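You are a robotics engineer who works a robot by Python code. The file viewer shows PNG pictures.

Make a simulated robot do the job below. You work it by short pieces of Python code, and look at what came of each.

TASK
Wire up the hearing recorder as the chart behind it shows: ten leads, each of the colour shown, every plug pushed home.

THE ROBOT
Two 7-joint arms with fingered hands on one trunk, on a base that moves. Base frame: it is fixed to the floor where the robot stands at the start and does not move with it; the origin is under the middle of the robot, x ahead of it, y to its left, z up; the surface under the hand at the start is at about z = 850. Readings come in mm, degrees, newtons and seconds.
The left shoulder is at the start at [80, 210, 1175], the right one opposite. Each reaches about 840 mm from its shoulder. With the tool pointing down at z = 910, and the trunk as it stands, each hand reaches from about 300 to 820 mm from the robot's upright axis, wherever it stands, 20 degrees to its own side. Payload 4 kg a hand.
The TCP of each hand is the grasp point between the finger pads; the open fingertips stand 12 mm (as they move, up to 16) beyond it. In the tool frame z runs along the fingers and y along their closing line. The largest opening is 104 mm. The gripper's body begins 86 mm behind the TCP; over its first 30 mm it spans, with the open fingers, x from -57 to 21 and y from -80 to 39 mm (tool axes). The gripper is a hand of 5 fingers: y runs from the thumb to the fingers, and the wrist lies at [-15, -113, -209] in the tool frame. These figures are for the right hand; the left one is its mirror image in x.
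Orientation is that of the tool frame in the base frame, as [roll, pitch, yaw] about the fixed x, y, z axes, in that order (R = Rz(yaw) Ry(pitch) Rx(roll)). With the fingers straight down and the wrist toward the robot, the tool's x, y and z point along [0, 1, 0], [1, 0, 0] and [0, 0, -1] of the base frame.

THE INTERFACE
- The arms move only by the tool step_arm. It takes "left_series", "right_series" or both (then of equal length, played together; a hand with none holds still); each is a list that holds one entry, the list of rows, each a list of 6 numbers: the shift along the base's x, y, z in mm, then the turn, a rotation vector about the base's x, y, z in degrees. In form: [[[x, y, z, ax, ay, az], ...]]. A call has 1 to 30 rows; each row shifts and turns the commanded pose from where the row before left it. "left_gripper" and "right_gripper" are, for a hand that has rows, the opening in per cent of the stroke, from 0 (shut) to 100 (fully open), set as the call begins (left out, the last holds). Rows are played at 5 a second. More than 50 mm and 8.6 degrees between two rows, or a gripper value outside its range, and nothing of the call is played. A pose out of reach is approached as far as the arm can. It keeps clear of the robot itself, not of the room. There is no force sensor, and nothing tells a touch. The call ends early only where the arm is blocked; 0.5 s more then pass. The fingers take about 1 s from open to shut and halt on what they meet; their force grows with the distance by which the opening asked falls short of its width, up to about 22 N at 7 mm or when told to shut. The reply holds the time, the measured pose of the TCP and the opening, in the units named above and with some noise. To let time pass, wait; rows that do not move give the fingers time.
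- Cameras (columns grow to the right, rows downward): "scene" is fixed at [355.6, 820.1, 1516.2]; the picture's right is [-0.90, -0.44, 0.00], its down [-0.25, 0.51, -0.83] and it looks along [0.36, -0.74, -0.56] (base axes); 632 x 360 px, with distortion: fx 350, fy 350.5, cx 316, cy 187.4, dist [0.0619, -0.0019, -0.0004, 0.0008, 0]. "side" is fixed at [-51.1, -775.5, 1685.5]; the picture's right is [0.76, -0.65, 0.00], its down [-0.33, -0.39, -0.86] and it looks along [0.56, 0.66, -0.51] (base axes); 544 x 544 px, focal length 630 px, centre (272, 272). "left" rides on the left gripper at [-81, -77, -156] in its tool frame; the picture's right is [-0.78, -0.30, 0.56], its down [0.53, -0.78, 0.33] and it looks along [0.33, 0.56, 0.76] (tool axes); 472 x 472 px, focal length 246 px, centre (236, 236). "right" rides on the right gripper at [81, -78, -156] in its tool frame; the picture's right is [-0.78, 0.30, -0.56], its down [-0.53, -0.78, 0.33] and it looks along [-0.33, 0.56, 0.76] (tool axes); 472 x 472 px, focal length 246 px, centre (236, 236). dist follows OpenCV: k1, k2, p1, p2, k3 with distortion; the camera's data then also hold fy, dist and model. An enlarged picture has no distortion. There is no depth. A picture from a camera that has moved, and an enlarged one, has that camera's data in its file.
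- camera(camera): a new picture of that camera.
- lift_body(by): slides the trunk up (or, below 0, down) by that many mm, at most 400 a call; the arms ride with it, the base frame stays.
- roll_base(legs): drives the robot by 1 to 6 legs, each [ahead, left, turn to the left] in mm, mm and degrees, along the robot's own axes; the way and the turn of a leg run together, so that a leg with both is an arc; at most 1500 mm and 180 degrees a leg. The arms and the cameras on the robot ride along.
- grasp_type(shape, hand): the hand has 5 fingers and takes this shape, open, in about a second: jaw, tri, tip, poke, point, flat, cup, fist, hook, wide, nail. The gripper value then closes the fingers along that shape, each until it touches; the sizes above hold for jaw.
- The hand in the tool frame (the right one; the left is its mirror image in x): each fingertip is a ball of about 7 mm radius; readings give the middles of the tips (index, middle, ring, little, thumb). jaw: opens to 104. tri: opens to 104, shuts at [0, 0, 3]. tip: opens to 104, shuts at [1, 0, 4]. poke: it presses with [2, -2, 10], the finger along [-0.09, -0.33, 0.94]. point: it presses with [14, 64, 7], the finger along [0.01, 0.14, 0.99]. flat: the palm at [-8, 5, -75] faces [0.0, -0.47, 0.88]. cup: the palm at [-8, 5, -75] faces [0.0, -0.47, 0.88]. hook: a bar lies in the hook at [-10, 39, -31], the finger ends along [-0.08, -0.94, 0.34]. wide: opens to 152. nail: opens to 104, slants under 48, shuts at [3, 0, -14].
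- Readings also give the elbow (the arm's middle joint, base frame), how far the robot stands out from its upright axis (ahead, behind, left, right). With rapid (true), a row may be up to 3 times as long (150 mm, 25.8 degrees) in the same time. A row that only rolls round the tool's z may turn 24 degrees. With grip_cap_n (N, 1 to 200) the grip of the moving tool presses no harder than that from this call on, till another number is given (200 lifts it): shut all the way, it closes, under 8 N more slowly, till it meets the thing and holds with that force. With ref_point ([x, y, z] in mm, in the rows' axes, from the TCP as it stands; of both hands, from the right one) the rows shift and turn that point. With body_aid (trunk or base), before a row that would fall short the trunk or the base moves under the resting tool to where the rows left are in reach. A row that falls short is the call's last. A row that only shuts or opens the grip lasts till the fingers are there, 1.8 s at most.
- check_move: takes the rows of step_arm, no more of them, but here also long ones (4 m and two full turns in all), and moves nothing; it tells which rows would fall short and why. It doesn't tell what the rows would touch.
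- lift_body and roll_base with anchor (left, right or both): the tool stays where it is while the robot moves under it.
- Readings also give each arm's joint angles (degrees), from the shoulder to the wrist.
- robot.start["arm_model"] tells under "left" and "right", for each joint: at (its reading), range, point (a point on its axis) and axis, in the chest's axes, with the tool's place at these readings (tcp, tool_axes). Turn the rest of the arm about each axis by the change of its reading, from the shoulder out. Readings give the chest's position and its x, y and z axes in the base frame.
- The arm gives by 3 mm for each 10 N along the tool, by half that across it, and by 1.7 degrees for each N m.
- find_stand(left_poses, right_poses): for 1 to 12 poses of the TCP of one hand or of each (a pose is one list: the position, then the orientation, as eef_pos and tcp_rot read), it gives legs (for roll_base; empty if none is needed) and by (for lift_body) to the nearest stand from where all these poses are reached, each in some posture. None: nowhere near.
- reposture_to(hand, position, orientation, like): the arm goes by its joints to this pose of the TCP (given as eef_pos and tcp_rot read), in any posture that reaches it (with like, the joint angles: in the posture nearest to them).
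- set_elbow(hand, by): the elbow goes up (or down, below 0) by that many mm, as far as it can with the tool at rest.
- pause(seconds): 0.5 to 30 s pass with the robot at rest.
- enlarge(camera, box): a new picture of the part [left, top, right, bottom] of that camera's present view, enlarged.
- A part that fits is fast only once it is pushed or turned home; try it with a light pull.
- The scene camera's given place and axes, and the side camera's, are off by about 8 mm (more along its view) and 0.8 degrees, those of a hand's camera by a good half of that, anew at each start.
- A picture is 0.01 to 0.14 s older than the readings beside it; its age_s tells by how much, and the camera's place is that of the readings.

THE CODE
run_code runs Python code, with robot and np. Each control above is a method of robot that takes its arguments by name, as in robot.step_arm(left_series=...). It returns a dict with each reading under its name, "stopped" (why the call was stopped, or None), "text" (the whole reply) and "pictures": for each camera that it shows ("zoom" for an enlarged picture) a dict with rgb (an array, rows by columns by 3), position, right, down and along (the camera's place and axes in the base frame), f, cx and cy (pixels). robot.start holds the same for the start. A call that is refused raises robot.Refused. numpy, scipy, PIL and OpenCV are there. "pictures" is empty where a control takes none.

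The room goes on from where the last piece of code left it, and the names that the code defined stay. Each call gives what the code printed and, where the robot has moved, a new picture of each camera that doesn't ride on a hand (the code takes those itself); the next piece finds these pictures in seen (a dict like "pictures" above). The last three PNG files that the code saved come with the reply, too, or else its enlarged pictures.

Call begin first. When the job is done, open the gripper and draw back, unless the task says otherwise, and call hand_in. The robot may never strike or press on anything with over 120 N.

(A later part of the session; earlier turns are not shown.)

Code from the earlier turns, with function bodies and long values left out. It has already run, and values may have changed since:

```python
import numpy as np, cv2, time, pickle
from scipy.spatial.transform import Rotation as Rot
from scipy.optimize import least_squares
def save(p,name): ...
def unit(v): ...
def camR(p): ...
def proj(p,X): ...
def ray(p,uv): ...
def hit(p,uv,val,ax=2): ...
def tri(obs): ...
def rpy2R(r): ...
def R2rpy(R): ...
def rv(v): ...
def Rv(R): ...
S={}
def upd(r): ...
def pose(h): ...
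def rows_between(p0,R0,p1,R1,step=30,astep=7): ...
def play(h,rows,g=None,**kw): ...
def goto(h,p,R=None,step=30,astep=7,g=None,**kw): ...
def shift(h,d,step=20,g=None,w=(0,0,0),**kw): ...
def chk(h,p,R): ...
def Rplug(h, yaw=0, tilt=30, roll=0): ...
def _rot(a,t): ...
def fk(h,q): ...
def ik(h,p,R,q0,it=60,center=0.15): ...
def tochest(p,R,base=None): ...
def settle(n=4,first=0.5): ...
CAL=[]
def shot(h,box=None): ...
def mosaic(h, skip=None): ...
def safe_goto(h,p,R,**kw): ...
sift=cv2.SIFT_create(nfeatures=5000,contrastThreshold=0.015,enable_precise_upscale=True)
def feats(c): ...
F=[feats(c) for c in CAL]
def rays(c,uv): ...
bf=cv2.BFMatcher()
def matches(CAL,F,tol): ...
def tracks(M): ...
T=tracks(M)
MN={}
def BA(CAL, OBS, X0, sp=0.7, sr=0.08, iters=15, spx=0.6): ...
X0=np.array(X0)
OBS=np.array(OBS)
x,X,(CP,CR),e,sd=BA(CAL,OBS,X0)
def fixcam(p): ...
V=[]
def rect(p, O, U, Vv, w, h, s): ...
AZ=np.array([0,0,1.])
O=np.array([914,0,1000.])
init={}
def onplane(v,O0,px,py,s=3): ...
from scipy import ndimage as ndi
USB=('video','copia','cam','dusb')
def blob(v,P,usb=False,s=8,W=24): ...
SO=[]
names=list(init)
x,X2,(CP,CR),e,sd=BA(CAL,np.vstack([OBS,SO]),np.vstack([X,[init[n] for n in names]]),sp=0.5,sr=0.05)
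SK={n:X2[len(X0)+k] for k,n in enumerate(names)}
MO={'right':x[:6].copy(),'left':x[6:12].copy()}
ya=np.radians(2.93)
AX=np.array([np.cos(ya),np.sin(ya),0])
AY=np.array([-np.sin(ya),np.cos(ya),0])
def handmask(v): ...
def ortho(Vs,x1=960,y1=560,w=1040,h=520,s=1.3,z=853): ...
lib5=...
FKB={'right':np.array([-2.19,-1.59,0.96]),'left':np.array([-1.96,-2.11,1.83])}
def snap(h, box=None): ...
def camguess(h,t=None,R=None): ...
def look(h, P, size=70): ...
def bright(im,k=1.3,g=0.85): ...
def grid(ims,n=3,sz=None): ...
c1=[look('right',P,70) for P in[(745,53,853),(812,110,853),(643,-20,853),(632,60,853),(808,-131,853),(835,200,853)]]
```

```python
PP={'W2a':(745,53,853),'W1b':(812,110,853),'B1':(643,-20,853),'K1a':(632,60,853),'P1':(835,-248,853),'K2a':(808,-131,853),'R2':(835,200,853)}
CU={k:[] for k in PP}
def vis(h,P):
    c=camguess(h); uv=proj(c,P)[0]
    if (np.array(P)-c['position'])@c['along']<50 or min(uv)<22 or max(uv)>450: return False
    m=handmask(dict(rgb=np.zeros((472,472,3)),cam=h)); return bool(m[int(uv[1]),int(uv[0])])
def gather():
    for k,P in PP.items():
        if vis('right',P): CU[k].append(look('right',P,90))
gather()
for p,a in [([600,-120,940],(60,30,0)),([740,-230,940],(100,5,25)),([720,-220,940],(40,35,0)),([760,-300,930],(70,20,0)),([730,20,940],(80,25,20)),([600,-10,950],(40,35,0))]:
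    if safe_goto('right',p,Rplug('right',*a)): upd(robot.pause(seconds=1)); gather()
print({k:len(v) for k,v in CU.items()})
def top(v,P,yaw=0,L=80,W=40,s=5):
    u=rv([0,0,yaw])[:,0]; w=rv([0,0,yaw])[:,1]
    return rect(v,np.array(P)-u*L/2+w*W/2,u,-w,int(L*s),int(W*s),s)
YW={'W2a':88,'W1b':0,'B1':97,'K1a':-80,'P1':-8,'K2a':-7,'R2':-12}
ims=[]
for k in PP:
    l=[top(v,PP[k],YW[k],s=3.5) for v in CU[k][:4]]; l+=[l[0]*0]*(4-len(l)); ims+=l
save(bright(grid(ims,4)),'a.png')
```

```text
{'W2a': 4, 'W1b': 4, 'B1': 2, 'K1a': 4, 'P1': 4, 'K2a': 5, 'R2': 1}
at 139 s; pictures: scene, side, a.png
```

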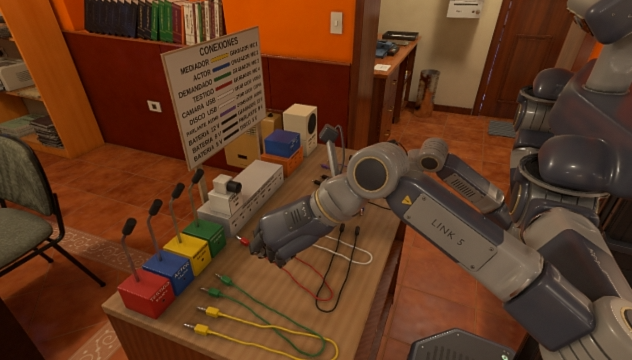

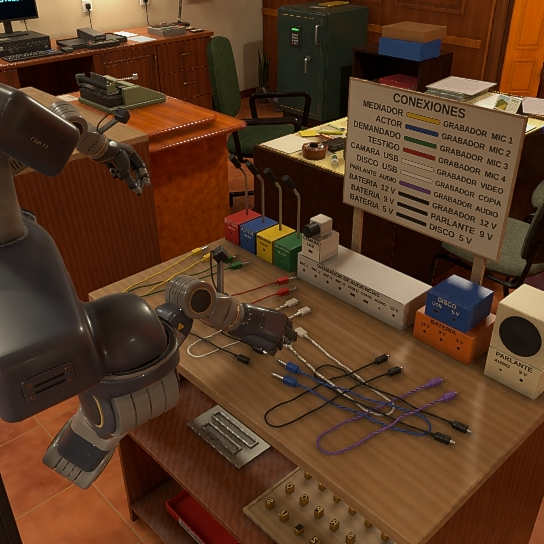

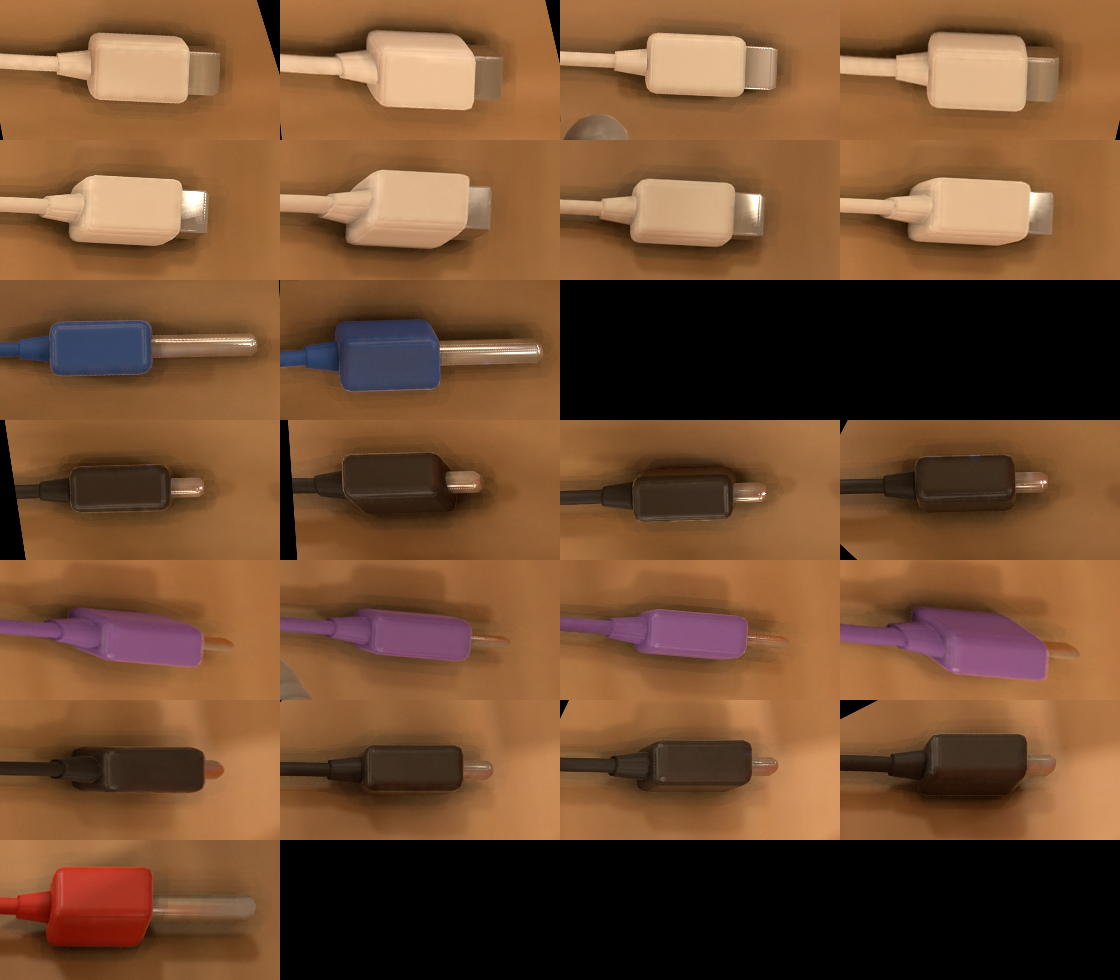

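```python
lib6 = r'''
from scipy import ndimage as ndi
_n=300; _i=np.arange(_n)+.5; _SP=np.c_[np.sqrt(1-(1-2*_i/_n)**2)*np.cos(np.pi*(1+5**.5)*_i),np.sqrt(1-(1-2*_i/_n)**2)*np.sin(np.pi*(1+5**.5)*_i),1-2*_i/_n]
_SP=np.vstack([_SP]+[np.roll(np.c_[np.cos(np.arange(48)*np.pi/24),np.sin(np.arange(48)*np.pi/24),np.full(48,e)],k,1) for k in range(3) for e in(1e-6,-1e-6)])
_SG=np.where(_SP>=0,1,-1); _C=np.c_[np.zeros(32),np.cos(np.arange(32)*np.pi/16),np.sin(np.arange(32)*np.pi/16)]
DIM={'jack':dict(L=28.,W=15.,H=15.,r=2.,Lp=30.,D=6.35,ch=1.5),'dc':dict(L=28.,W=12.5,H=12.5,r=2.,Lp=9.5,D=5.5,ch=1.2),'mini':dict(L=28.,W=12.,H=12.,r=2.,Lp=12.,D=3.5,ch=1.),'usb':dict(L=28.,W=17.,H=10.,r=2.,Lp=9.,D=12.,Hp=4.5)}
def parts(d):
    body=_SG*(np.array([d['L'],d['W'],d['H']])/2-d['r'])+_SP*d['r']-[d['L']/2,0,0]
    if 'Hp' in d: pin=np.array([[x,y*d['D']/2,z*d['Hp']/2] for x in(0,d['Lp']) for y in(-1,1) for z in(-1,1)])
    else: pin=np.vstack([_C*d['D']/2,_C*d['D']/2+[d['Lp']-d['ch'],0,0],_C*(d['D']/2-d['ch']*0.75)+[d['Lp'],0,0]])
    boot=np.vstack([_C*d.get('b1',3.8)-[d['L'],0,0],_C*d.get('b2',2.7)-[d['L']+d.get('Lb',9),0,0]])
    return [body,pin,boot]
def samples(v,t,R,d,ds=1.0):
    Ps=parts(d); U=[proj(v,P@R.T+t) for P in Ps]; Hs=[cv2.convexHull(u.astype(np.float32),returnPoints=False)[:,0] for u in U]
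    sc=v['f']/((t-v['position'])@np.array(v['along'])); out=[]
    for k in range(3):
        h=Hs[k]; u=U[k][h]; h2=np.roll(h,-1); seg=U[k][h2]-u; ln=np.linalg.norm(seg,axis=1); cum=np.r_[0,np.cumsum(ln)]; cen=u.mean(0)
        for s in np.arange(0,cum[-1],ds*sc*(0.6 if k==1 else 1)):
            j=np.searchsorted(cum,s,'right')-1; a=(s-cum[j])/ln[j]; q=u[j]+a*seg[j]; n=np.array([seg[j,1],-seg[j,0]])/ln[j]
            if n@(q-cen)<0: n=-n
            if any(cv2.pointPolygonTest(U[m][Hs[m]].astype(np.float32),(float(q[0]),float(q[1])),True)>-0.7*sc for m in range(3) if m!=k): continue
            if k==2 and (Ps[2][h[j],0]<-d['L']-1 and Ps[2][h2[j],0]<-d['L']-1): continue
            out.append((k,h[j],h2[j],a,q[0],q[1],n[0],n[1]))
    return np.array(out).reshape(-1,8),sc
def _lab(v):
    if '_lab' not in v: v['_lab']=cv2.GaussianBlur(cv2.cvtColor(v['rgb'].astype(np.float32)/255,cv2.COLOR_RGB2Lab),(0,0),1.0)
    return v['_lab']
def _samp(im,pts): return cv2.remap(im,(pts[...,0]-.5).astype(np.float32),(pts[...,1]-.5).astype(np.float32),cv2.INTER_LINEAR,borderMode=cv2.BORDER_REPLICATE)
def edges(v,Sm,sc,rng):
    im=_lab(v); st=0.06; o=np.arange(-rng-0.5,rng+0.5+1e-6,st); pts=Sm[:,None,4:6]+Sm[:,None,6:8]*o[None,:,None]*sc
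    tn=np.c_[-Sm[:,7],Sm[:,6]][:,None,:]*sc*0.3
    pr=(_samp(im,pts)+_samp(im,pts+tn)+_samp(im,pts-tn))/3
    g=np.linalg.norm((ndi.gaussian_filter1d(pr,2.2,axis=1,order=1)/st)*[1,1.5,1.5],axis=2)
    sco=np.sqrt(g)*np.exp(-0.5*(o/rng)**2)[None]; pk=(g>=np.roll(g,1,1))&(g>=np.roll(g,-1,1)); sco=sco*pk; sco[:,:4]=0; sco[:,-4:]=0; j=sco.argmax(1); gm=g[np.arange(len(g)),j]
    w=np.clip((gm-4)/14,0,1)*(sco.max(1)>0); H,W=im.shape[:2]; w*=(Sm[:,4]>3)&(Sm[:,4]<W-3)&(Sm[:,5]>3)&(Sm[:,5]<H-3)
    return o[j],w
def fitplug(views,t,R,d,free=(),sig=(5,5,5,10,10,10),rngs=(2.5,2,1.5,1,0.7,0.5,0.4),vn=0.0,skip=None,tR0=None):
    # views: calibrated pictures. sig: prior (plug axes; mm, degrees). vn: shift noise of each view in mm
    t0,R0=(np.array(t,float),R) if tR0 is None else tR0; d0=dict(d); nv=len(views); x=np.zeros(6+len(free)+2*nv)
    if tR0 is not None: x[:3]=R0.T@(t-t0); x[3:6]=Rv(R0.T@R)
    def un(x):
        dd=dict(d0); dd.update({k:d0[k]+x[6+i] for i,k in enumerate(free)}); return t0+R0@x[:3],R0@rv(x[3:6]),dd,x[6+len(free):].reshape(nv,2)
    for rng in rngs:
        t,R,d,sh=un(x); D=[]
        for i,v in enumerate(views):
            Sm,sc=samples(v,t,R,d); Sm[:,4:6]+=sh[i]*sc; off,w=edges(v,Sm,sc,rng)
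            if skip is not None: w=w*skip(i,v,Sm,sc)
            w=w*np.array([1,1,0.4])[Sm[:,0].astype(int)]
            D.append((Sm,sc,Sm[:,4:6]+Sm[:,6:8]*off[:,None]*sc,w))
        def raw(x):
            t,R,d,sh=un(x); Ps=parts(d); o=np.r_[0,np.cumsum([len(p) for p in Ps])]; P=np.vstack(Ps); out=[]
            for i,(v,(Sm,sc,tg,w)) in enumerate(zip(views,D)):
                k=o[Sm[:,0].astype(int)]; a=Sm[:,3:4]; Q=P[k+Sm[:,1].astype(int)]*(1-a)+P[k+Sm[:,2].astype(int)]*a
                out.append(np.einsum('ij,ij->i',proj(v,Q@R.T+t)+sh[i]*sc-tg,Sm[:,6:8])/sc)
            return out
        W=np.concatenate([q[3] for q in D]); c=rng*0.35; ps=np.r_[sig,[2.]*len(free),[max(vn,1e-3)]*(2*nv)]
        for it in range(4):
            r=np.concatenate(raw(x)); w=W/(1+(r/c)**2)**2/0.4**2
            J=np.stack([(np.concatenate(raw(x+np.eye(len(x))[k]*1e-3))-r)/1e-3 for k in range(len(x))],1)
            Hh=(J.T*w)@J+np.diag(1/ps**2); x=x-np.linalg.solve(Hh,(J.T*w)@r+x/ps**2)
    t,R,d,sh=un(x); rr=raw(x)
    return dict(t=t,R=R,d=d,sh=sh,sd=np.sqrt(np.diag(np.linalg.inv(Hh)))[:6],inl=[round(float(((abs(r)<0.2)*q[3]).sum()/max(len(r),1)),2) for r,q in zip(rr,D)])
def overlay(v,t,R,d,sh=(0,0),col=(0,255,255),im=None):
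    im=bright(v['rgb']).copy() if im is None else im; Sm,sc=samples(v,t,R,d,1.2)
    for q in Sm[:,4:6]+np.array(sh)*sc-.5: cv2.circle(im,(int(q[0]*8),int(q[1]*8)),7,col,-1,cv2.LINE_AA,3)
    return im
'''
open('lib6.py','w').write(lib6); exec(lib6)
ims=[];FT={}
for k,ty,dx,yw in[('W2a','usb',13.5,88),('W1b','usb',12,0),('B1','jack',3.5,98),('K1a','dc',8,-80),('P1','mini',13,-12),('K2a','dc',12,-7)]:
    R=rv([0,0,yw]); t=np.array(PP[k],float)+R[:,0]*dx; t[2]=848+DIM[ty]['H']/2; t0=time.time()
    f=fitplug(CU[k],t,R,DIM[ty],sig=(5,5,2,2,2,10),rngs=(4,3,2.5,2,1.5),vn=0.3)
    f=fitplug(CU[k],f['t'],f['R'],DIM[ty],free=('L','W','H','Lp','D','r')+(('Hp',) if ty=='usb' else ()),sig=(5,5,2,2,2,10),rngs=(1.5,1.2,1,.7,.5,.4),vn=0.3); FT[k]=f
    print(k,f['t'],R2rpy(f['R']),{a:round(b,2) for a,b in f['d'].items()},f['inl'],'table',round(f['t'][2]-f['d']['H']/2,1),round(time.time()-t0,1))
    for i in(0,1): ims.append(overlay(CU[k][i],f['t'],f['R'],f['d'],f['sh'][i])[70:400,50:420])
save(grid(ims,4,300),'a.png')
```

```text
W2a [744.59  65.85 854.94] [ 2.86  0.44 85.18] {'L': np.float64(28.0), 'W': np.float64(16.77), 'H': np.float64(10.52), 'r': np.float64(3.15), 'Lp': np.float64(8.51), 'D': np.float64(11.55), 'Hp': np.float64(5.29)} [0.8, 0.7, 0.89, 0.83] table 849.7 1.4
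W1b [820.53 108.16 854.54] [-0.47  0.71 -2.92] {'L': np.float64(27.97), 'W': np.float64(16.87), 'H': np.float64(10.04), 'r': np.float64(3.0), 'Lp': np.float64(7.54), 'D': np.float64(11.61), 'Hp': np.float64(4.68)} [0.72, 0.83, 0.81, 0.88] table 849.5 0.8
B1 [642.36 -16.3  855.23] [-5.72  3.36 96.93] {'L': np.float64(27.59), 'W': np.float64(15.29), 'H': np.float64(14.55), 'r': np.float64(2.59), 'Lp': np.float64(29.58), 'D': np.float64(6.36), 'ch': 1.5} [0.39, 0.88] table 848.0 0.5
K1a [634.06  50.42 856.81] [  1.61  -0.36 -78.53] {'L': np.float64(27.12), 'W': np.float64(12.31), 'H': np.float64(12.84), 'r': np.float64(2.56), 'Lp': np.float64(8.95), 'D': np.float64(5.46), 'ch': 1.2} [0.79, 0.67, 0.46, 0.75] table 850.4 1.0
P1 [ 844.45 -251.83  855.21] [ -0.58   0.38 -12.92] {'L': np.float64(28.19), 'W': np.float64(11.98), 'H': np.float64(12.0), 'r': np.float64(3.28), 'Lp': np.float64(13.35), 'D': np.float64(3.44), 'ch': 1.0} [0.88, 0.79, 0.76, 0.84] table 849.2 0.8
K2a [ 818.12 -132.28  855.67] [ 0.54  0.07 -7.12] {'L': np.float64(27.36), 'W': np.float64(12.38), 'H': np.float64(12.68), 'r': np.float64(2.59), 'Lp': np.float64(9.27), 'D': np.float64(5.26), 'ch': 1.2} [0.93, 0.56, 0.7, 0.63, 0.9] table 849.3 1.0
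at 139 s; pictures: a.png
```

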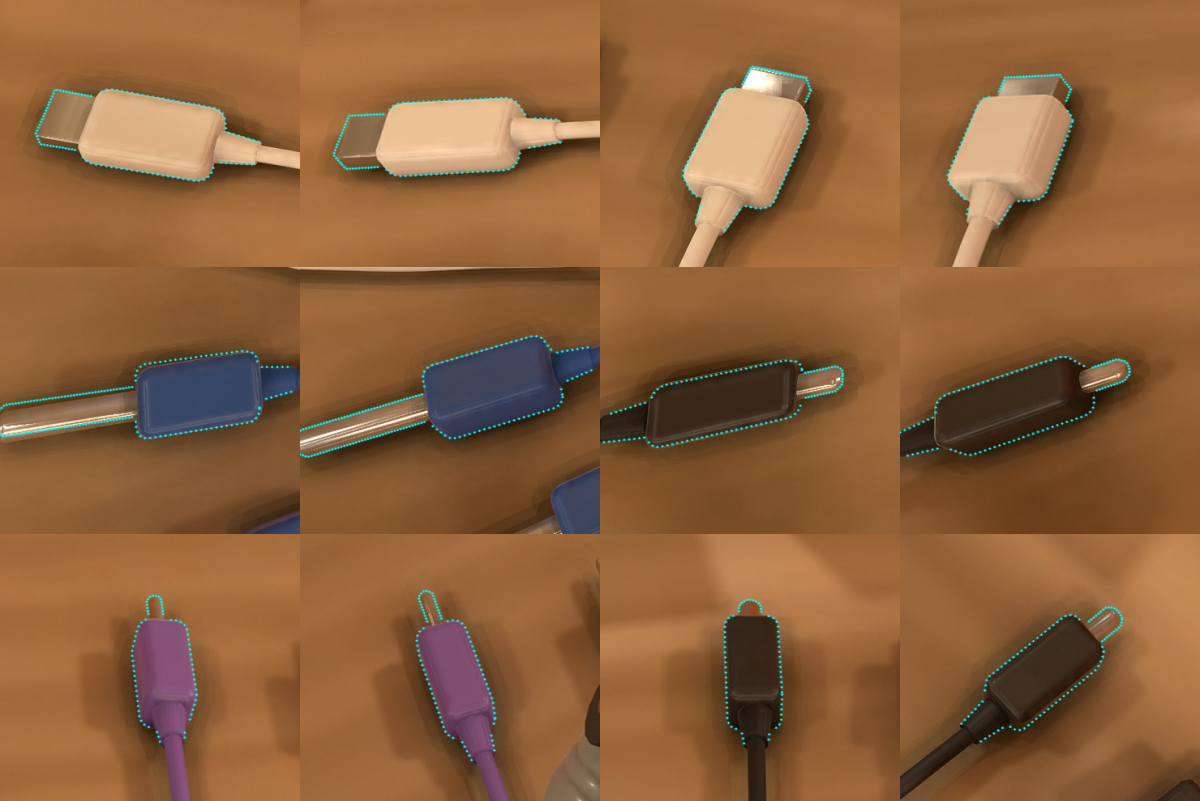

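```python
TZ=849.3
DIM={'jack':dict(L=28.,W=15.2,H=15.2,r=2.8,Lp=30.,D=6.35,ch=1.5),'dc':dict(L=27.7,W=12.5,H=12.5,r=2.8,Lp=9.4,D=5.5,ch=1.3),'mini':dict(L=28.,W=12.,H=12.,r=3.,Lp=13.6,D=3.5,ch=1.),'usb':dict(L=28.,W=16.9,H=10.,r=3.,Lp=8.,D=11.7,Hp=4.6)}
print(S['right_elbow'])
shift('right',[0,0,120]); safe_goto('right',[560,-250,1200],Rplug('right',60,10)); print(S['right_elbow'],S['right_joint angles'])
upd(robot.grasp_type(shape='tip',hand='right')); upd(robot.grasp_type(shape='tip',hand='left'))
FX={}
for cam,boxes in [('side',[[200,180,340,320],[290,220,430,360],[404,260,544,400],[330,70,530,270],[240,310,480,544]]),('scene',[[100,190,260,281+0],[180,150,340,241],[230,100,350,168],[140,20,400,168],[110,250,300,358]])]:
    FX[cam]=[shot(cam,b) for b in boxes]
    print([(p['rgb'].shape,p['f']) for p in FX[cam]])
tid={}
k=0
for t in T:
    Xx,e=tri([(CAL[i],F[i][0][j]) for i,j in t]); d=np.linalg.norm(Xx-CAL[t[0][0]]['position']); dirs=np.array([unit(Xx-CAL[i]['position']) for i,j in t])
    if max(e)>8+0.015*d or d>4000 or (dirs@dirs.T).min()>0.999: continue
    if len(t)>=3 and np.linalg.norm(X2[k]-[800,0,900])<750:
        for a in t: tid[a]=k
    k+=1
keys=list(tid); DD=np.array([F[i][1][j] for i,j in keys]); PX=np.array([X2[tid[a]] for a in keys])
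FO={}
for cam in FX:
    ob=[]
    for p in FX[cam]:
        kk,d=sift.detectAndCompute(cv2.cvtColor(p['rgb'],cv2.COLOR_RGB2GRAY),None); d=np.sqrt(d/(d.sum(1,keepdims=True)+1e-6)).astype(np.float32)
        for m in bf.match(d,DD):
            uv=np.array(kk[m.queryIdx].pt)+.5
            if m.distance<0.45 and np.linalg.norm(proj(p,PX[m.trainIdx])[0]-uv)<0.04*p['f']: ob.append((p,PX[m.trainIdx],uv,1.))
    def fixed(p,x):
        p=dict(p); R=camR(p); p['position']=np.array(p['position'])+x[:3]; R=rv(x[3:])@R; p['right'],p['down'],p['along']=R.T; return p
    def rs(x): return np.r_[np.concatenate([(proj(fixed(p,x),P)[0]-uv)/p['f']*1200*w for p,P,uv,w in ob]),x[:3]/15,x[3:]/1.5]
    xx=np.zeros(6)
    for fs in(8,2,0.7): xx=least_squares(rs,xx,loss='cauchy',f_scale=fs).x
    n0=len(ob)
    for p in FX[cam]:
        v=fixed(p,xx)
        for n in SK:
            b=blob(v,SK[n],n in USB)
            if b is not None and np.linalg.norm(b[0]-SK[n])<3 and b[2]<9 and (b[1]<9 or n in USB): ob.append((p,SK[n],proj(v,b[0])[0],4.))
    xx=least_squares(rs,xx,loss='cauchy',f_scale=0.7).x; r=rs(xx)[:-6].reshape(-1,2); FO[cam]=xx
    print(cam,n0,len(ob)-n0,xx,np.median(np.linalg.norm(r[:n0],axis=1)),np.linalg.norm(r[n0:],axis=1)/4)
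```

```text
[185.3, -33.5, 932.3]
[412.3, 2.1, 1226.6] [-43.2, 102.5, 43.3, 107.0, -86.9, -105.7, -30.9]
[((544, 544, 3), 2446.2), ((544, 544, 3), 2446.2), ((544, 544, 3), 2446.2), ((544, 544, 3), 1712.4), ((544, 544, 3), 1427.0)]
[((357, 632, 3), 1383.8), ((357, 632, 3), 1378.7), ((357, 632, 3), 1848.6), ((357, 632, 3), 858.9), ((357, 632, 3), 1171.4)]
side 386 29 [ 4.15 -4.56  0.02  0.28  0.11 -0.1 ] 1.2991350472130851 [1.37 0.07 0.06 0.11 0.   0.02 0.02 0.03 0.01 0.02 0.04 0.   0.02 0.02 0.04 0.03 0.04 0.36 0.03 0.03 0.   0.11 0.19 0.04 0.08 0.39 0.06 0.08 0.06]
scene 239 29 [-2.95 12.5  16.5  -0.89 -0.44 -0.32] 4.651417771867647 [0.17 0.26 0.05 0.09 0.12 0.14 0.17 0.21 0.16 0.11 0.13 0.02 0.07 0.03 0.06 0.1  0.11 0.17 0.17 0.1  0.11 0.05 0.05 0.41 0.33 0.41 0.14 0.1  0.14]
at 145 s; pictures: scene, side, 291_zoom.png, 292_zoom.png, 293_zoom.png
```

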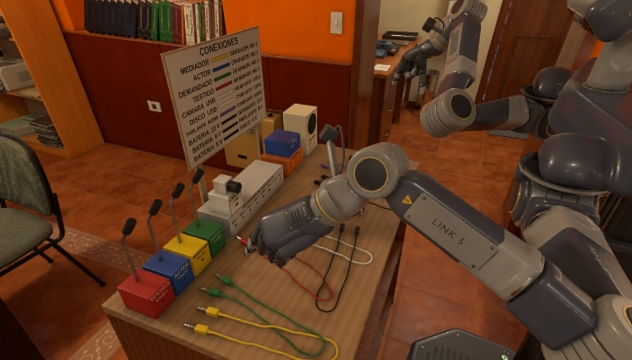

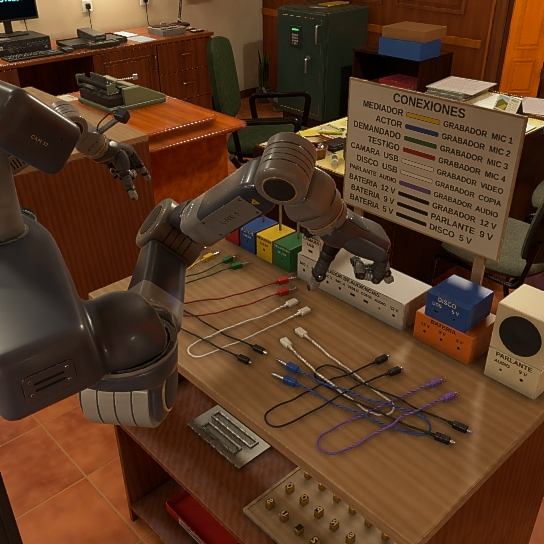

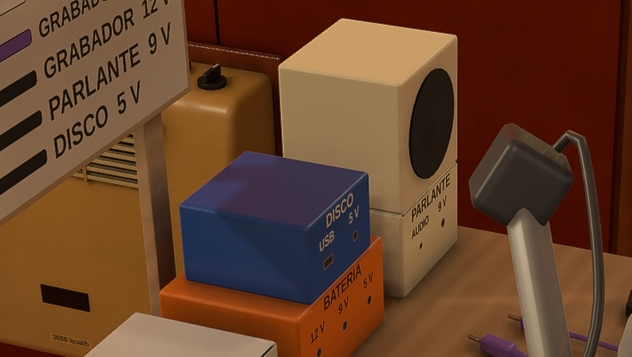

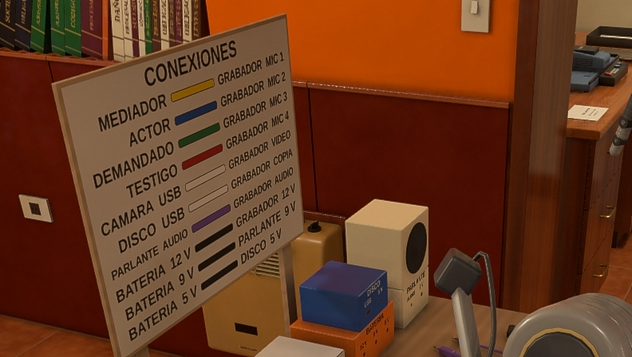

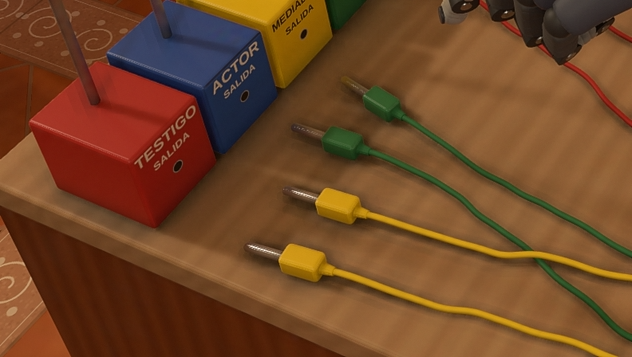

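```python
lib7 = r'''
_snap0=snap
def snap(h,box=None):
    if h in('left','right'): return _snap0(h,box)
    p=shot(h,box); x=FO[h]; R=rv(x[3:])@camR(p); p['position']=np.array(p['position'])+x[:3]; p['right'],p['down'],p['along']=R.T; return p
def fixedguess(h):
    p=dict(robot.start['pictures'][h]); x=FO[h]; R=rv(x[3:])@camR(p); p['position']=np.array(p['position'])+x[:3]; p['right'],p['down'],p['along']=R.T; return p
def look(h,P,size=70):
    if h in('left','right'): c=camguess(h); W=H=472
    else: c=fixedguess(h); H,W=c['rgb'].shape[:2]
    uv=proj(c,P)[0]; d=(np.array(P)-c['position'])@np.array(c['along']); hh=min(max(size*c['f']/d,H/8),H); w=hh*W/H
    l=np.clip(uv[0]-w/2,0,W-w); t=np.clip(uv[1]-hh/2,0,H-hh)
    return snap(h,[l,t,l+w,t+hh])
def crop(v,P,size,out=360,im=None):
    im=bright(v['rgb']) if im is None else im; uv=proj(v,P)[0]; w=size*v['f']/((np.array(P)-v['position'])@np.array(v['along'])); k=out/w
    M=np.array([[k,0,out/2-k*(uv[0]-.5)-.5],[0,k,out/2-k*(uv[1]-.5)-.5]]); return cv2.warpAffine(im,M,(out,out),flags=cv2.INTER_AREA if k<1 else cv2.INTER_CUBIC)
def nopic(): save(np.zeros((8,8,3),np.uint8),'a.png')
def armz(h):
    # lowest point of elbow and forearm axis over the table (x>430)
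    t,R=pose(h); w=t+R@np.array([-15 if h=='right' else 15,-113,-209]); e=np.array(S[h+'_elbow']); P=e+(w-e)*np.linspace(0,1,20)[:,None]; k=P[:,0]>420
    return round(float(P[k,2].min()-850)) if k.any() else 999
def st(h): print(h,pose(h)[0],'q',np.round(S[h+'_joint angles']).astype(int).tolist(),'elbow',np.round(S[h+'_elbow']).astype(int).tolist(),'armz',armz(h),'w',S[h+'_gripper_width'])
def grip(h,g,n=1,**kw): return upd(robot.step_arm(**{h+'_series':[[[0]*6]*n],h+'_gripper':g},**kw))
def tips(h): T=np.array(S[h+'_fingertips']); return T[0],T[4]
'''
open('lib7.py','w').write(lib7); exec(lib7)
upd(robot.roll_base(legs=[[25,0,0]])); print(S['robot x, y, heading'])
safe_goto('left',[800,380,940],Rplug('left',-10,35)); st('left')
safe_goto('right',[640,90,1000],Rplug('right',110,55)); st('right')
ims=[]
for g in [35,25,20,15,10]:
    grip('left',g); upd(robot.pause(seconds=0.5)); print(g,S['left_gripper_width'],*tips('left')); P=pose('left')[0]
    if g in(35,20,15): ims+=[crop(look('left',P,100),P,100,330),crop(look('right',P,100),P,100,330)]
save(grid(ims[0::2]+ims[1::2],3),'a.png')
```

```text
[148.9, 3.6, 0.0]
left [795.3 380.3 940.1] q [52, 77, -90, 82, 29, -75, 130] elbow [393, 453, 1112] armz 252 w 98.3
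right [639.1  89.8 998.7] q [-60, 90, 104, 94, -28, -94, -41] elbow [362, 60, 1180] armz 258 w 101.0
35 35.9 [ 0.1 25.2  4.2] [  0.3 -25.7   3.1]
25 24.8 [ 0.4 19.8  3.8] [ -0.6 -21.4   2.5]
20 21.4 [-1.1 18.3  4.3] [ -0.4 -17.8   3.4]
15 16.8 [ 0.4 14.8  3.4] [  0.8 -15.4   3.3]
10 11.2 [-0.7 11.9  3.7] [  0.8 -12.8   3.5]
at 160 s; pictures: scene, side, a.png
```

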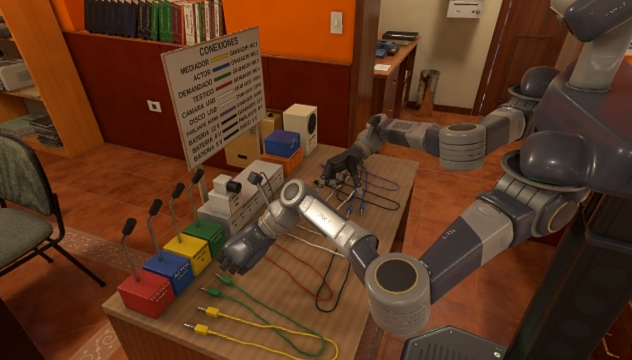

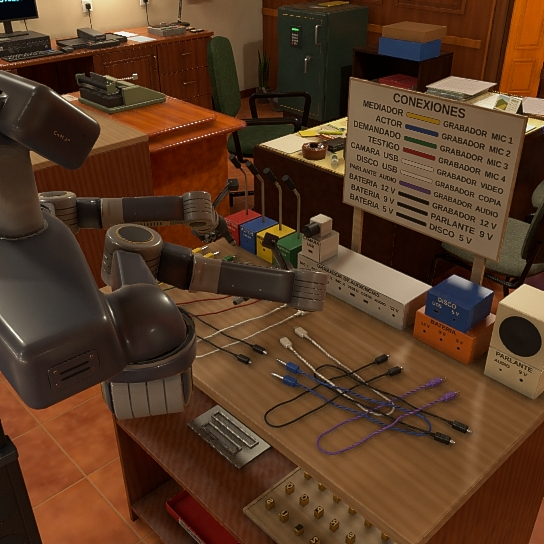

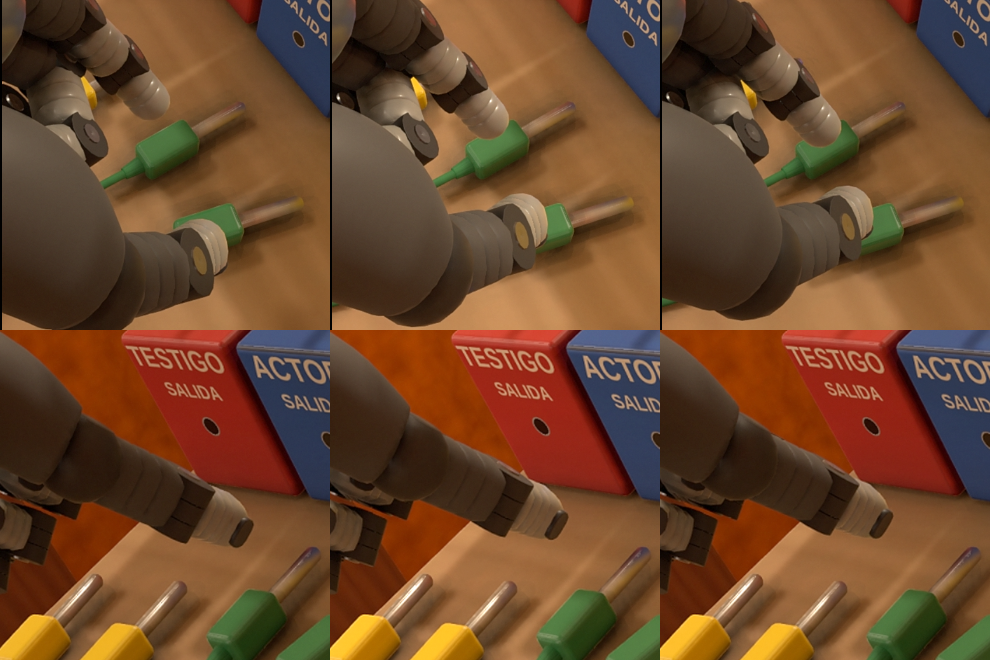

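```python
lib8 = r'''
def _feat(v):
    if '_ft' not in v:
        im=cv2.GaussianBlur(v['rgb'].astype(np.float32),(0,0),0.8)+8; l=np.log(im)
        f=np.stack([(l[...,0]-l[...,1]+1.2)/3.2,(l[...,1]-l[...,2]+1.0)/3.2,(np.log(im.mean(2))-2.0)/3.7],2)
        v['_ft']=np.clip((f*[56,56,28]).astype(int),0,[55,55,27])
    return v['_ft']
def probmap(v,t,R,d,sh=(0,0),m=1.2):
    f=_feat(v); Ps=parts(d); sc=v['f']/((t-v['position'])@np.array(v['along'])); M=[]
    for P in Ps:
        a=np.zeros(f.shape[:2],np.uint8); cv2.fillConvexPoly(a,cv2.convexHull((proj(v,P@R.T+t)+np.array(sh)*sc).astype(np.float32)).astype(np.int32),1); M.append(a)
    din=cv2.distanceTransform(M[0],cv2.DIST_L2,3)/sc; dout=cv2.distanceTransform(1-(M[0]|M[2]),cv2.DIST_L2,3)/sc
    def hist(k):
        h=np.zeros((56,56,28)); np.add.at(h,tuple(f[k].T),1); h=ndi.gaussian_filter(h,0.9); return h/max(h.sum(),1)
    hf=hist(din>m); hb=hist((dout>m)&(dout<m+6))
    p=(hf+1e-6)/(hf+hb+3e-6); return p[f[...,0],f[...,1],f[...,2]].astype(np.float32)
def edges(v,Sm,sc,rng,pm=None):
    im=_lab(v); st=0.06; ex=1.1; o=np.arange(-rng-ex,rng+ex+1e-6,st); pts=Sm[:,None,4:6]+Sm[:,None,6:8]*o[None,:,None]*sc
    tn=np.c_[-Sm[:,7],Sm[:,6]][:,None,:]*sc*0.3
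    pr=(_samp(im,pts)+_samp(im,pts+tn)+_samp(im,pts-tn))/3
    g=np.linalg.norm((ndi.gaussian_filter1d(pr,2.2,axis=1,order=1)/st)*[1,1.5,1.5],axis=2)
    pk=(g>=np.roll(g,1,1))&(g>=np.roll(g,-1,1))&(abs(o)<rng+0.2)[None]; S_=np.ones_like(g)
    if pm is not None:
        q=ndi.uniform_filter1d(_samp(pm,pts),15,axis=1,mode='nearest'); b=Sm[:,0]!=1
        S_[b]=np.clip(np.roll(q,9,1)-np.roll(q,-9,1),0,1)[b]
    sco=np.sqrt(g)*np.exp(-0.5*(o/rng)**2)[None]*pk*S_**2; j=sco.argmax(1); ii=np.arange(len(g)); gm=g[ii,j]
    g0=np.clip(sc/7,0.35,1)
    w=np.clip((gm/g0-3)/10,0,1)*(sco.max(1)>0)*np.clip((S_[ii,j]-0.15)/0.4,0,1); H,W=im.shape[:2]; w*=(Sm[:,4]>3)&(Sm[:,4]<W-3)&(Sm[:,5]>3)&(Sm[:,5]<H-3)
    return o[j],w
def coarse(v,t,R,d,rad=8,yaws=(0,),it=2):
    # shift in the picture (mm) and yaw that fit the body's colour best
    sc=v['f']/((t-v['position'])@np.array(v['along'])); sh=np.zeros(2); Rb=R
    for k in range(it):
        pm=probmap(v,t,Rb,d,sh,m=2.5)-0.5; best=None
        for y in yaws:
            R2=rv([0,0,y])@R; t2=t+(R2-R)[:,0]*d['L']/2; a=np.zeros(pm.shape,np.uint8); Ps=parts(d)
            for P in(Ps[0],Ps[2]): cv2.fillConvexPoly(a,cv2.convexHull(proj(v,P@R2.T+t2).astype(np.float32)).astype(np.int32),1)
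            yy,xx=np.nonzero(a); n=int(rad*sc); pad=np.pad(pm,n)
            res=cv2.matchTemplate(pad[yy.min():yy.max()+1+2*n,xx.min():xx.max()+1+2*n],a[yy.min():yy.max()+1,xx.min():xx.max()+1].astype(np.float32),cv2.TM_CCORR)
            j=np.unravel_index(res.argmax(),res.shape)
            if best is None or res.max()>best[0]: best=(res.max(),np.array([j[1]-n,j[0]-n])/sc,R2,t2)
        sh,Rb=best[1],best[2]
    return proj(v,best[3])[0]+sh*sc,Rb
'''
open('lib8.py','w').write(lib8); exec(lib8)
lib6=lib6.replace("off,w=edges(v,Sm,sc,rng)","off,w=edges(v,Sm,sc,rng,probmap(v,t,R,d,sh[i],max(0.7,rng*0.6)))"); open('lib6.py','w').write(lib6); exec(lib6); exec(lib8)
lib9 = r'''
def show(views,f,size=80,out=330,n=4,extra=None):
    ims=[]; c=f['t']+f['R'][:,0]*(f['d']['Lp']-f['d']['L'])/2
    for i,v in enumerate(views):
        im=crop(v,c,size,out); uv=proj(v,c)[0]; w=size*v['f']/((c-v['position'])@np.array(v['along'])); k=out/w
        Sm,sc=samples(v,f['t'],f['R'],f['d'],1.6)
        for q in (Sm[:,4:6]+f['sh'][i]*sc-uv)*k+out/2-.5: cv2.circle(im,(int(q[0]*8),int(q[1]*8)),6,(0,255,255),-1,cv2.LINE_AA,3)
        if extra is not None:
            for q in (proj(v,extra)-uv)*k+out/2-.5: cv2.circle(im,(int(q[0]*8),int(q[1]*8)),8,(255,0,255),-1,cv2.LINE_AA,3)
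        ims.append(im)
    return grid(ims,n)
def locate(h,c,yaw,ty,others=(),rad=10,free=False,z=None):
    # plug lying on the table: c = middle of its body (x,y)
    d=DIM[ty]; R=rv([0,0,yaw]); c=np.array([c[0],c[1],TZ+d['H']/2 if z is None else z]); t=c+R[:,0]*d['L']/2
    vs=[look(k,c,100) for k in (h,)+tuple(others)]
    uv,R=coarse(vs[0],t,R,d,rad,yaws=range(-15,16,3)); t=hit(vs[0],uv,t[2])
    f=fitplug(vs,t,R,d,sig=(4,4,4,10,8,6) if free else (4,4,0.3,1,1,6),rngs=(2,1.5,1,.7,.5,.4),vn=0.3 if others else 0)
    f['views']=vs; f['c']=f['t']-f['R'][:,0]*d['L']/2
    print('plug',f['c'],'rpy',R2rpy(f['R']),'inl',f['inl']); return f
'''
open('lib9.py','w').write(lib9); exec(lib9)
grip('left',34); shift('left',[0,-25,0]); upd(robot.pause(seconds=0.5))
f=locate('left',(820,380),-10,'jack',others=('right',)); save(show(f['views'],f),'a.png'); print(f['sh'])
```

```text
plug [815.52 379.59 856.83] rpy [ 0.08  0.1  -9.49] inl [0.48, 0.54]
[[-0.15  0.05]
 [ 0.11 -0.12]]
at 162 s; pictures: scene, side, a.png
```

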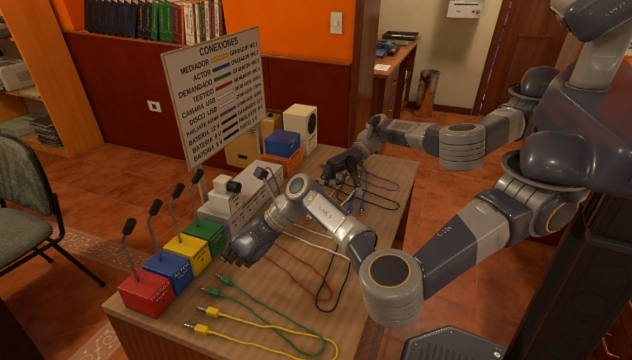

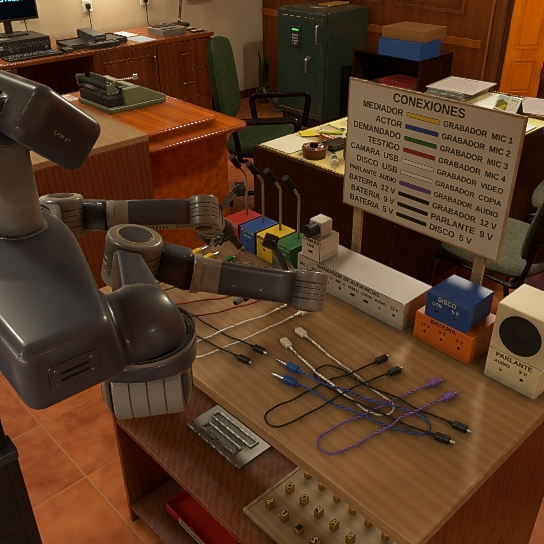

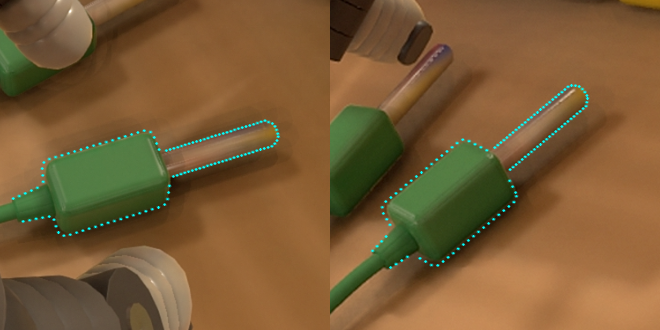

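```python
fr=('L','W','H','Lp','D','r','b1','b2')
for k in DIM: DIM[k].update(b1=3.8,b2=2.7)
g=fitplug(f['views'],f['t'],f['R'],DIM['jack'],free=fr,sig=(5,5,2,1,1,10),rngs=(1.5,1.2,1,.7,.5,.4),vn=0.3)
print('G2',g['t'],R2rpy(g['R']),{a:round(float(b),2) for a,b in g['d'].items()},g['inl'],'table',round(g['t'][2]-g['d']['H']/2,1))
ims=[show(f['views'],g,70,300)]
for k,ty in[('B1','jack'),('W2a','usb'),('W1b','usb'),('K1a','dc'),('P1','mini'),('K2a','dc')]:
    g=FT[k]; R=rv([0,0,R2rpy(g['R'])[2]])
    g=fitplug(CU[k],g['t'],R,DIM[ty],free=fr+(('Hp',) if ty=='usb' else ()),sig=(5,5,2,1,1,10),rngs=(2,1.5,1.2,1,.7,.5,.4),vn=0.3); FT[k]=g
    print(k,g['t'],R2rpy(g['R']),{a:round(float(b),2) for a,b in g['d'].items()},g['inl'],'table',round(g['t'][2]-g['d']['H']/2,1))
    if k in('B1','K2a','W1b'): ims.append(show(CU[k][:2],g,70,300))
save(grid(ims,2),'a.png')
```

```text
G2 [829.71 377.12 856.95] [ 0.03  0.25 -9.43] {'L': 27.83, 'W': 15.05, 'H': 14.63, 'r': 3.03, 'Lp': 29.54, 'D': 6.34, 'ch': 1.5, 'b1': 3.95, 'b2': 2.73} [0.8, 0.85] table 849.6
B1 [641.81 -16.43 857.01] [ 0.06  0.88 97.26] {'L': 27.72, 'W': 14.89, 'H': 14.56, 'r': 2.9, 'Lp': 29.34, 'D': 5.2, 'ch': 1.5, 'b1': 4.02, 'b2': 3.0} [0.77, 0.83] table 849.7
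W2a [744.52  65.78 855.1 ] [-0.01  0.35 85.23] {'L': 27.94, 'W': 16.96, 'H': 10.03, 'r': 3.18, 'Lp': 8.61, 'D': 11.78, 'Hp': 4.75, 'b1': 3.92, 'b2': 2.72} [0.86, 0.72, 0.89, 0.85] table 850.1
W1b [820.36 108.07 854.81] [-0.17  0.31 -3.02] {'L': 27.85, 'W': 16.88, 'H': 9.89, 'r': 2.96, 'Lp': 7.55, 'D': 11.74, 'Hp': 4.5, 'b1': 3.98, 'b2': 2.79} [0.71, 0.84, 0.8, 0.89] table 849.9
K1a [634.04  50.46 856.85] [  0.    -0.25 -78.45] {'L': 26.95, 'W': 12.06, 'H': 12.88, 'r': 2.37, 'Lp': 9.02, 'D': 5.45, 'ch': 1.2, 'b1': 3.95, 'b2': 2.8} [0.78, 0.73, 0.54, 0.79] table 850.4
P1 [ 844.35 -251.76  855.37] [ -0.2    0.06 -12.81] {'L': 28.06, 'W': 11.98, 'H': 11.97, 'r': 3.27, 'Lp': 13.29, 'D': 3.46, 'ch': 1.0, 'b1': 3.91, 'b2': 2.74} [0.95, 0.91, 0.87, 0.88] table 849.4
K2a [ 818.13 -132.3   855.65] [ 0.16  0.08 -7.15] {'L': 27.37, 'W': 12.39, 'H': 12.84, 'r': 2.66, 'Lp': 9.25, 'D': 5.29, 'ch': 1.2, 'b1': 3.88, 'b2': 2.73} [0.92, 0.56, 0.77, 0.63, 0.89] table 849.2
at 162 s; pictures: a.png
```

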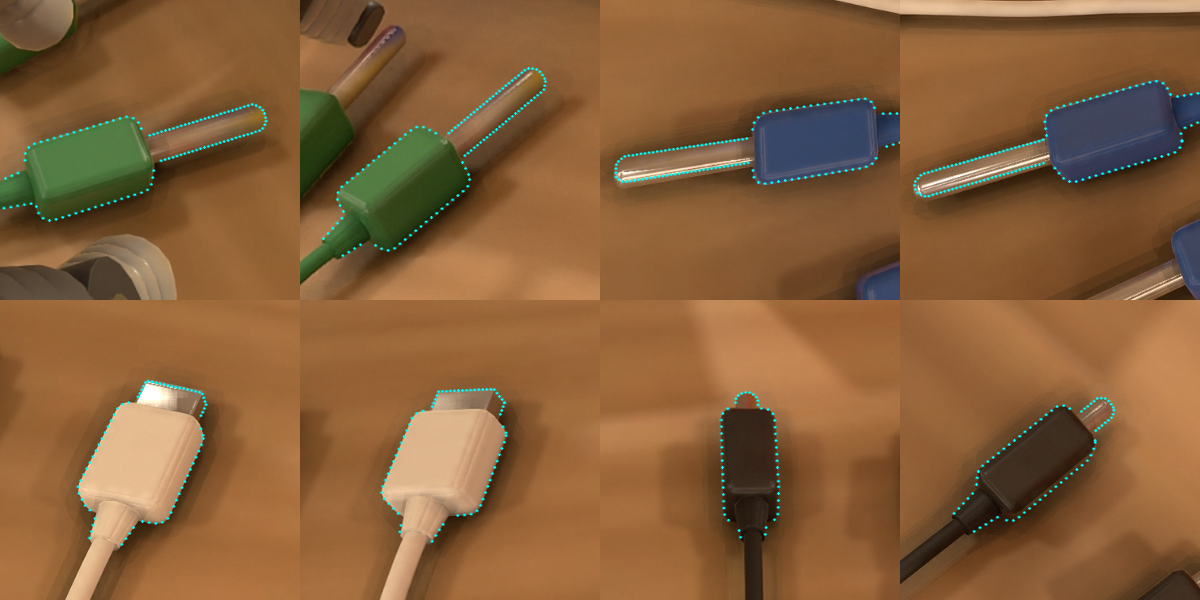

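```python
TZ=849.6
DIM={'jack':dict(L=27.9,W=14.95,H=14.8,r=3.,Lp=29.6,D=6.35,ch=1.5),'dc':dict(L=27.5,W=12.4,H=12.5,r=2.8,Lp=9.2,D=5.45,ch=1.3),'mini':dict(L=28.,W=12.,H=12.,r=3.2,Lp=13.4,D=3.5,ch=1.),'usb':dict(L=27.9,W=16.9,H=10.,r=3.05,Lp=8.1,D=11.75,Hp=4.6)}
for k in DIM: DIM[k].update(b1=3.95,b2=2.75)
lib10 = r'''
PIN=np.array([0,0,3.4])
def est(h): return snap(h,[200,200,260,260])['T']
def mv(h,p,R,step=30,astep=7,g=None,cur=None,**kw):
    p0,R0=est(h) if cur is None else cur
    return play(h,rows_between(p0,R0,p,R,step,astep),g,**kw)
def precise(h,p,R,step=30,tol=0.6,n=2,g=None):
    r=mv(h,p,R,step,g=g)
    for i in range(n+1):
        upd(robot.pause(seconds=0.5)); t,Rc=est(h); e=np.array(p)-t; w=Rv(R@Rc.T)
        if r.get('stopped') or (np.linalg.norm(e)<tol and np.linalg.norm(w)<0.4) or i==n: break
        if np.linalg.norm(e)>12: print('BIG ERROR',e,w); break
        r=mv(h,p,R,step,cur=(t,Rc))
    return e,w
def grasp_pose(h,f,tilt=35,back=15,hz=8.5,roll=0):
    yaw=np.degrees(np.arctan2(f['R'][1,0],f['R'][0,0])); R=Rplug(h,yaw,tilt,roll); c=f['t']-f['R'][:,0]*back
    c[2]=max(c[2],TZ+hz); return c-R@PIN,R
'''
open('lib10.py','w').write(lib10); exec(lib10)
p,R=grasp_pose('left',f); print(chk('left',p,R)['text'])
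print(precise('left',p+[0,0,25],R)); print(precise('left',p+[0,0,1],R,step=10)); st('left'); print(tips('left'))
vs=[look(k,f['c'],110) for k in('left','right','scene')]
t,Rt=vs[0]['T']; ex=np.array([t+Rt@a for a in tips('left')]); print(ex)
g=fitplug(vs,f['t'],f['R'],DIM['jack'],vn=0.3,sig=(2,2,2,3,3,3),rngs=(1.5,1,.7,.5,.4)); print(g['t'],R2rpy(g['R']),g['inl'],g['sh'])
save(show(vs,g,90,380,extra=ex),'a.png')
```

```text
every row is in reach
left fingertips at the last pose, as now bent (base frame): [[819.0, 403.0, 860.0], [778.0, 381.0, 896.0], [760.0, 381.0, 894.0], [746.0, 382.0, 892.0], [810.0, 353.0, 861.0]]
(array([ 0.01,  0.08, -0.31]), array([-0.09,  0.08, -0.07]))
(array([-0.73, -0.23, -0.38]), array([-0.22, -0.09,  0.17]))
left [814.1 380.5 862. ] q [48, 69, -94, 71, 21, -67, 133] elbow [404, 433, 1073] armz 174 w 36.6
(array([ 0.3, 24.8,  4.1]), array([  0.1, -26.5,   3.1]))
[[819.56 404.41 858.82]
 [810.56 353.91 859.58]]
[829.83 377.93 856.66] [-0.73  0.35 -9.35] [0.9, 0.5, 0.25] [[-0.16 -0.11]
 [ 0.21 -0.14]
 [ 0.13  0.06]]
at 167 s; pictures: scene, side, a.png
```

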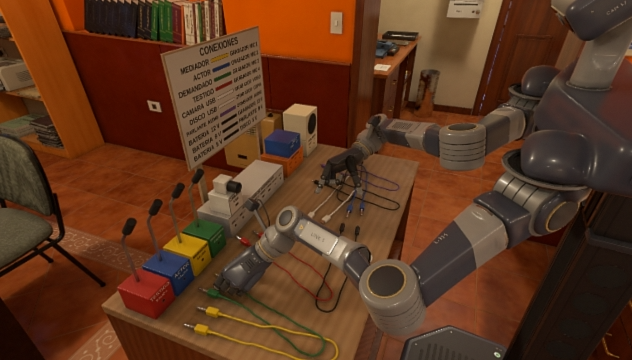

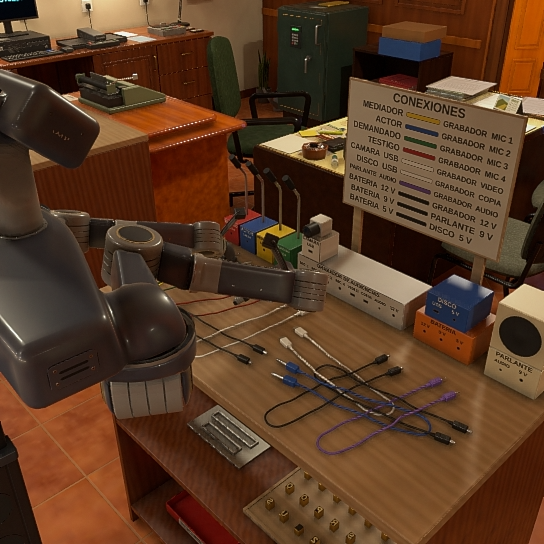

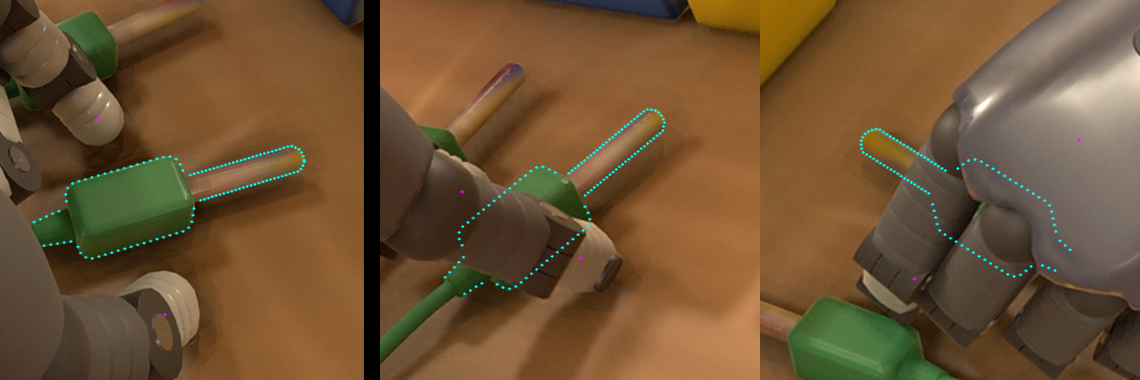

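```python
shift('left',[0.3,0.5,-1]); grip('left',20); grip('left',5,3); print(S['left_gripper_width'],tips('left'))
t,Rt=est('left'); inh=(Rt.T@(g['t']-t),Rt.T@g['R']); print(inh[0])
shift('left',[0,0,25],step=8); upd(robot.pause(seconds=0.5)); print(S['left_gripper_width'],tips('left'))
t,Rt=est('left'); tp=t+Rt@inh[0]; Rp=Rt@inh[1]
vs=[look(k,tp,100) for k in('left','right')]
g2=fitplug(vs,tp,Rp,DIM['jack'],vn=0.3,sig=(3,3,3,6,6,6),rngs=(3,2.5,2,1.5,1,.7,.5,.4)); print(g2['t'],R2rpy(g2['R']),g2['inl'],g2['sh'],'pred',tp,R2rpy(Rp))
save(show(vs,g2,90,420),'a.png')
```

```text
15.8 (array([-1.2, 12. ,  3.5]), array([ -1.7, -10.9,   1.7]))
[-11.56  -1.09  12.8 ]
16.1 (array([-0.7, 13. ,  3.6]), array([  0. , -11.5,   2.7]))
[830.64 379.9  879.98] [ -2.19   0.08 -11.26] [0.72, 0.47] [[-0.22  0.08]
 [ 0.14 -0.19]] pred [830.78 377.7  880.25] [-0.86  0.33 -9.43]
at 171 s; pictures: scene, side, a.png
```

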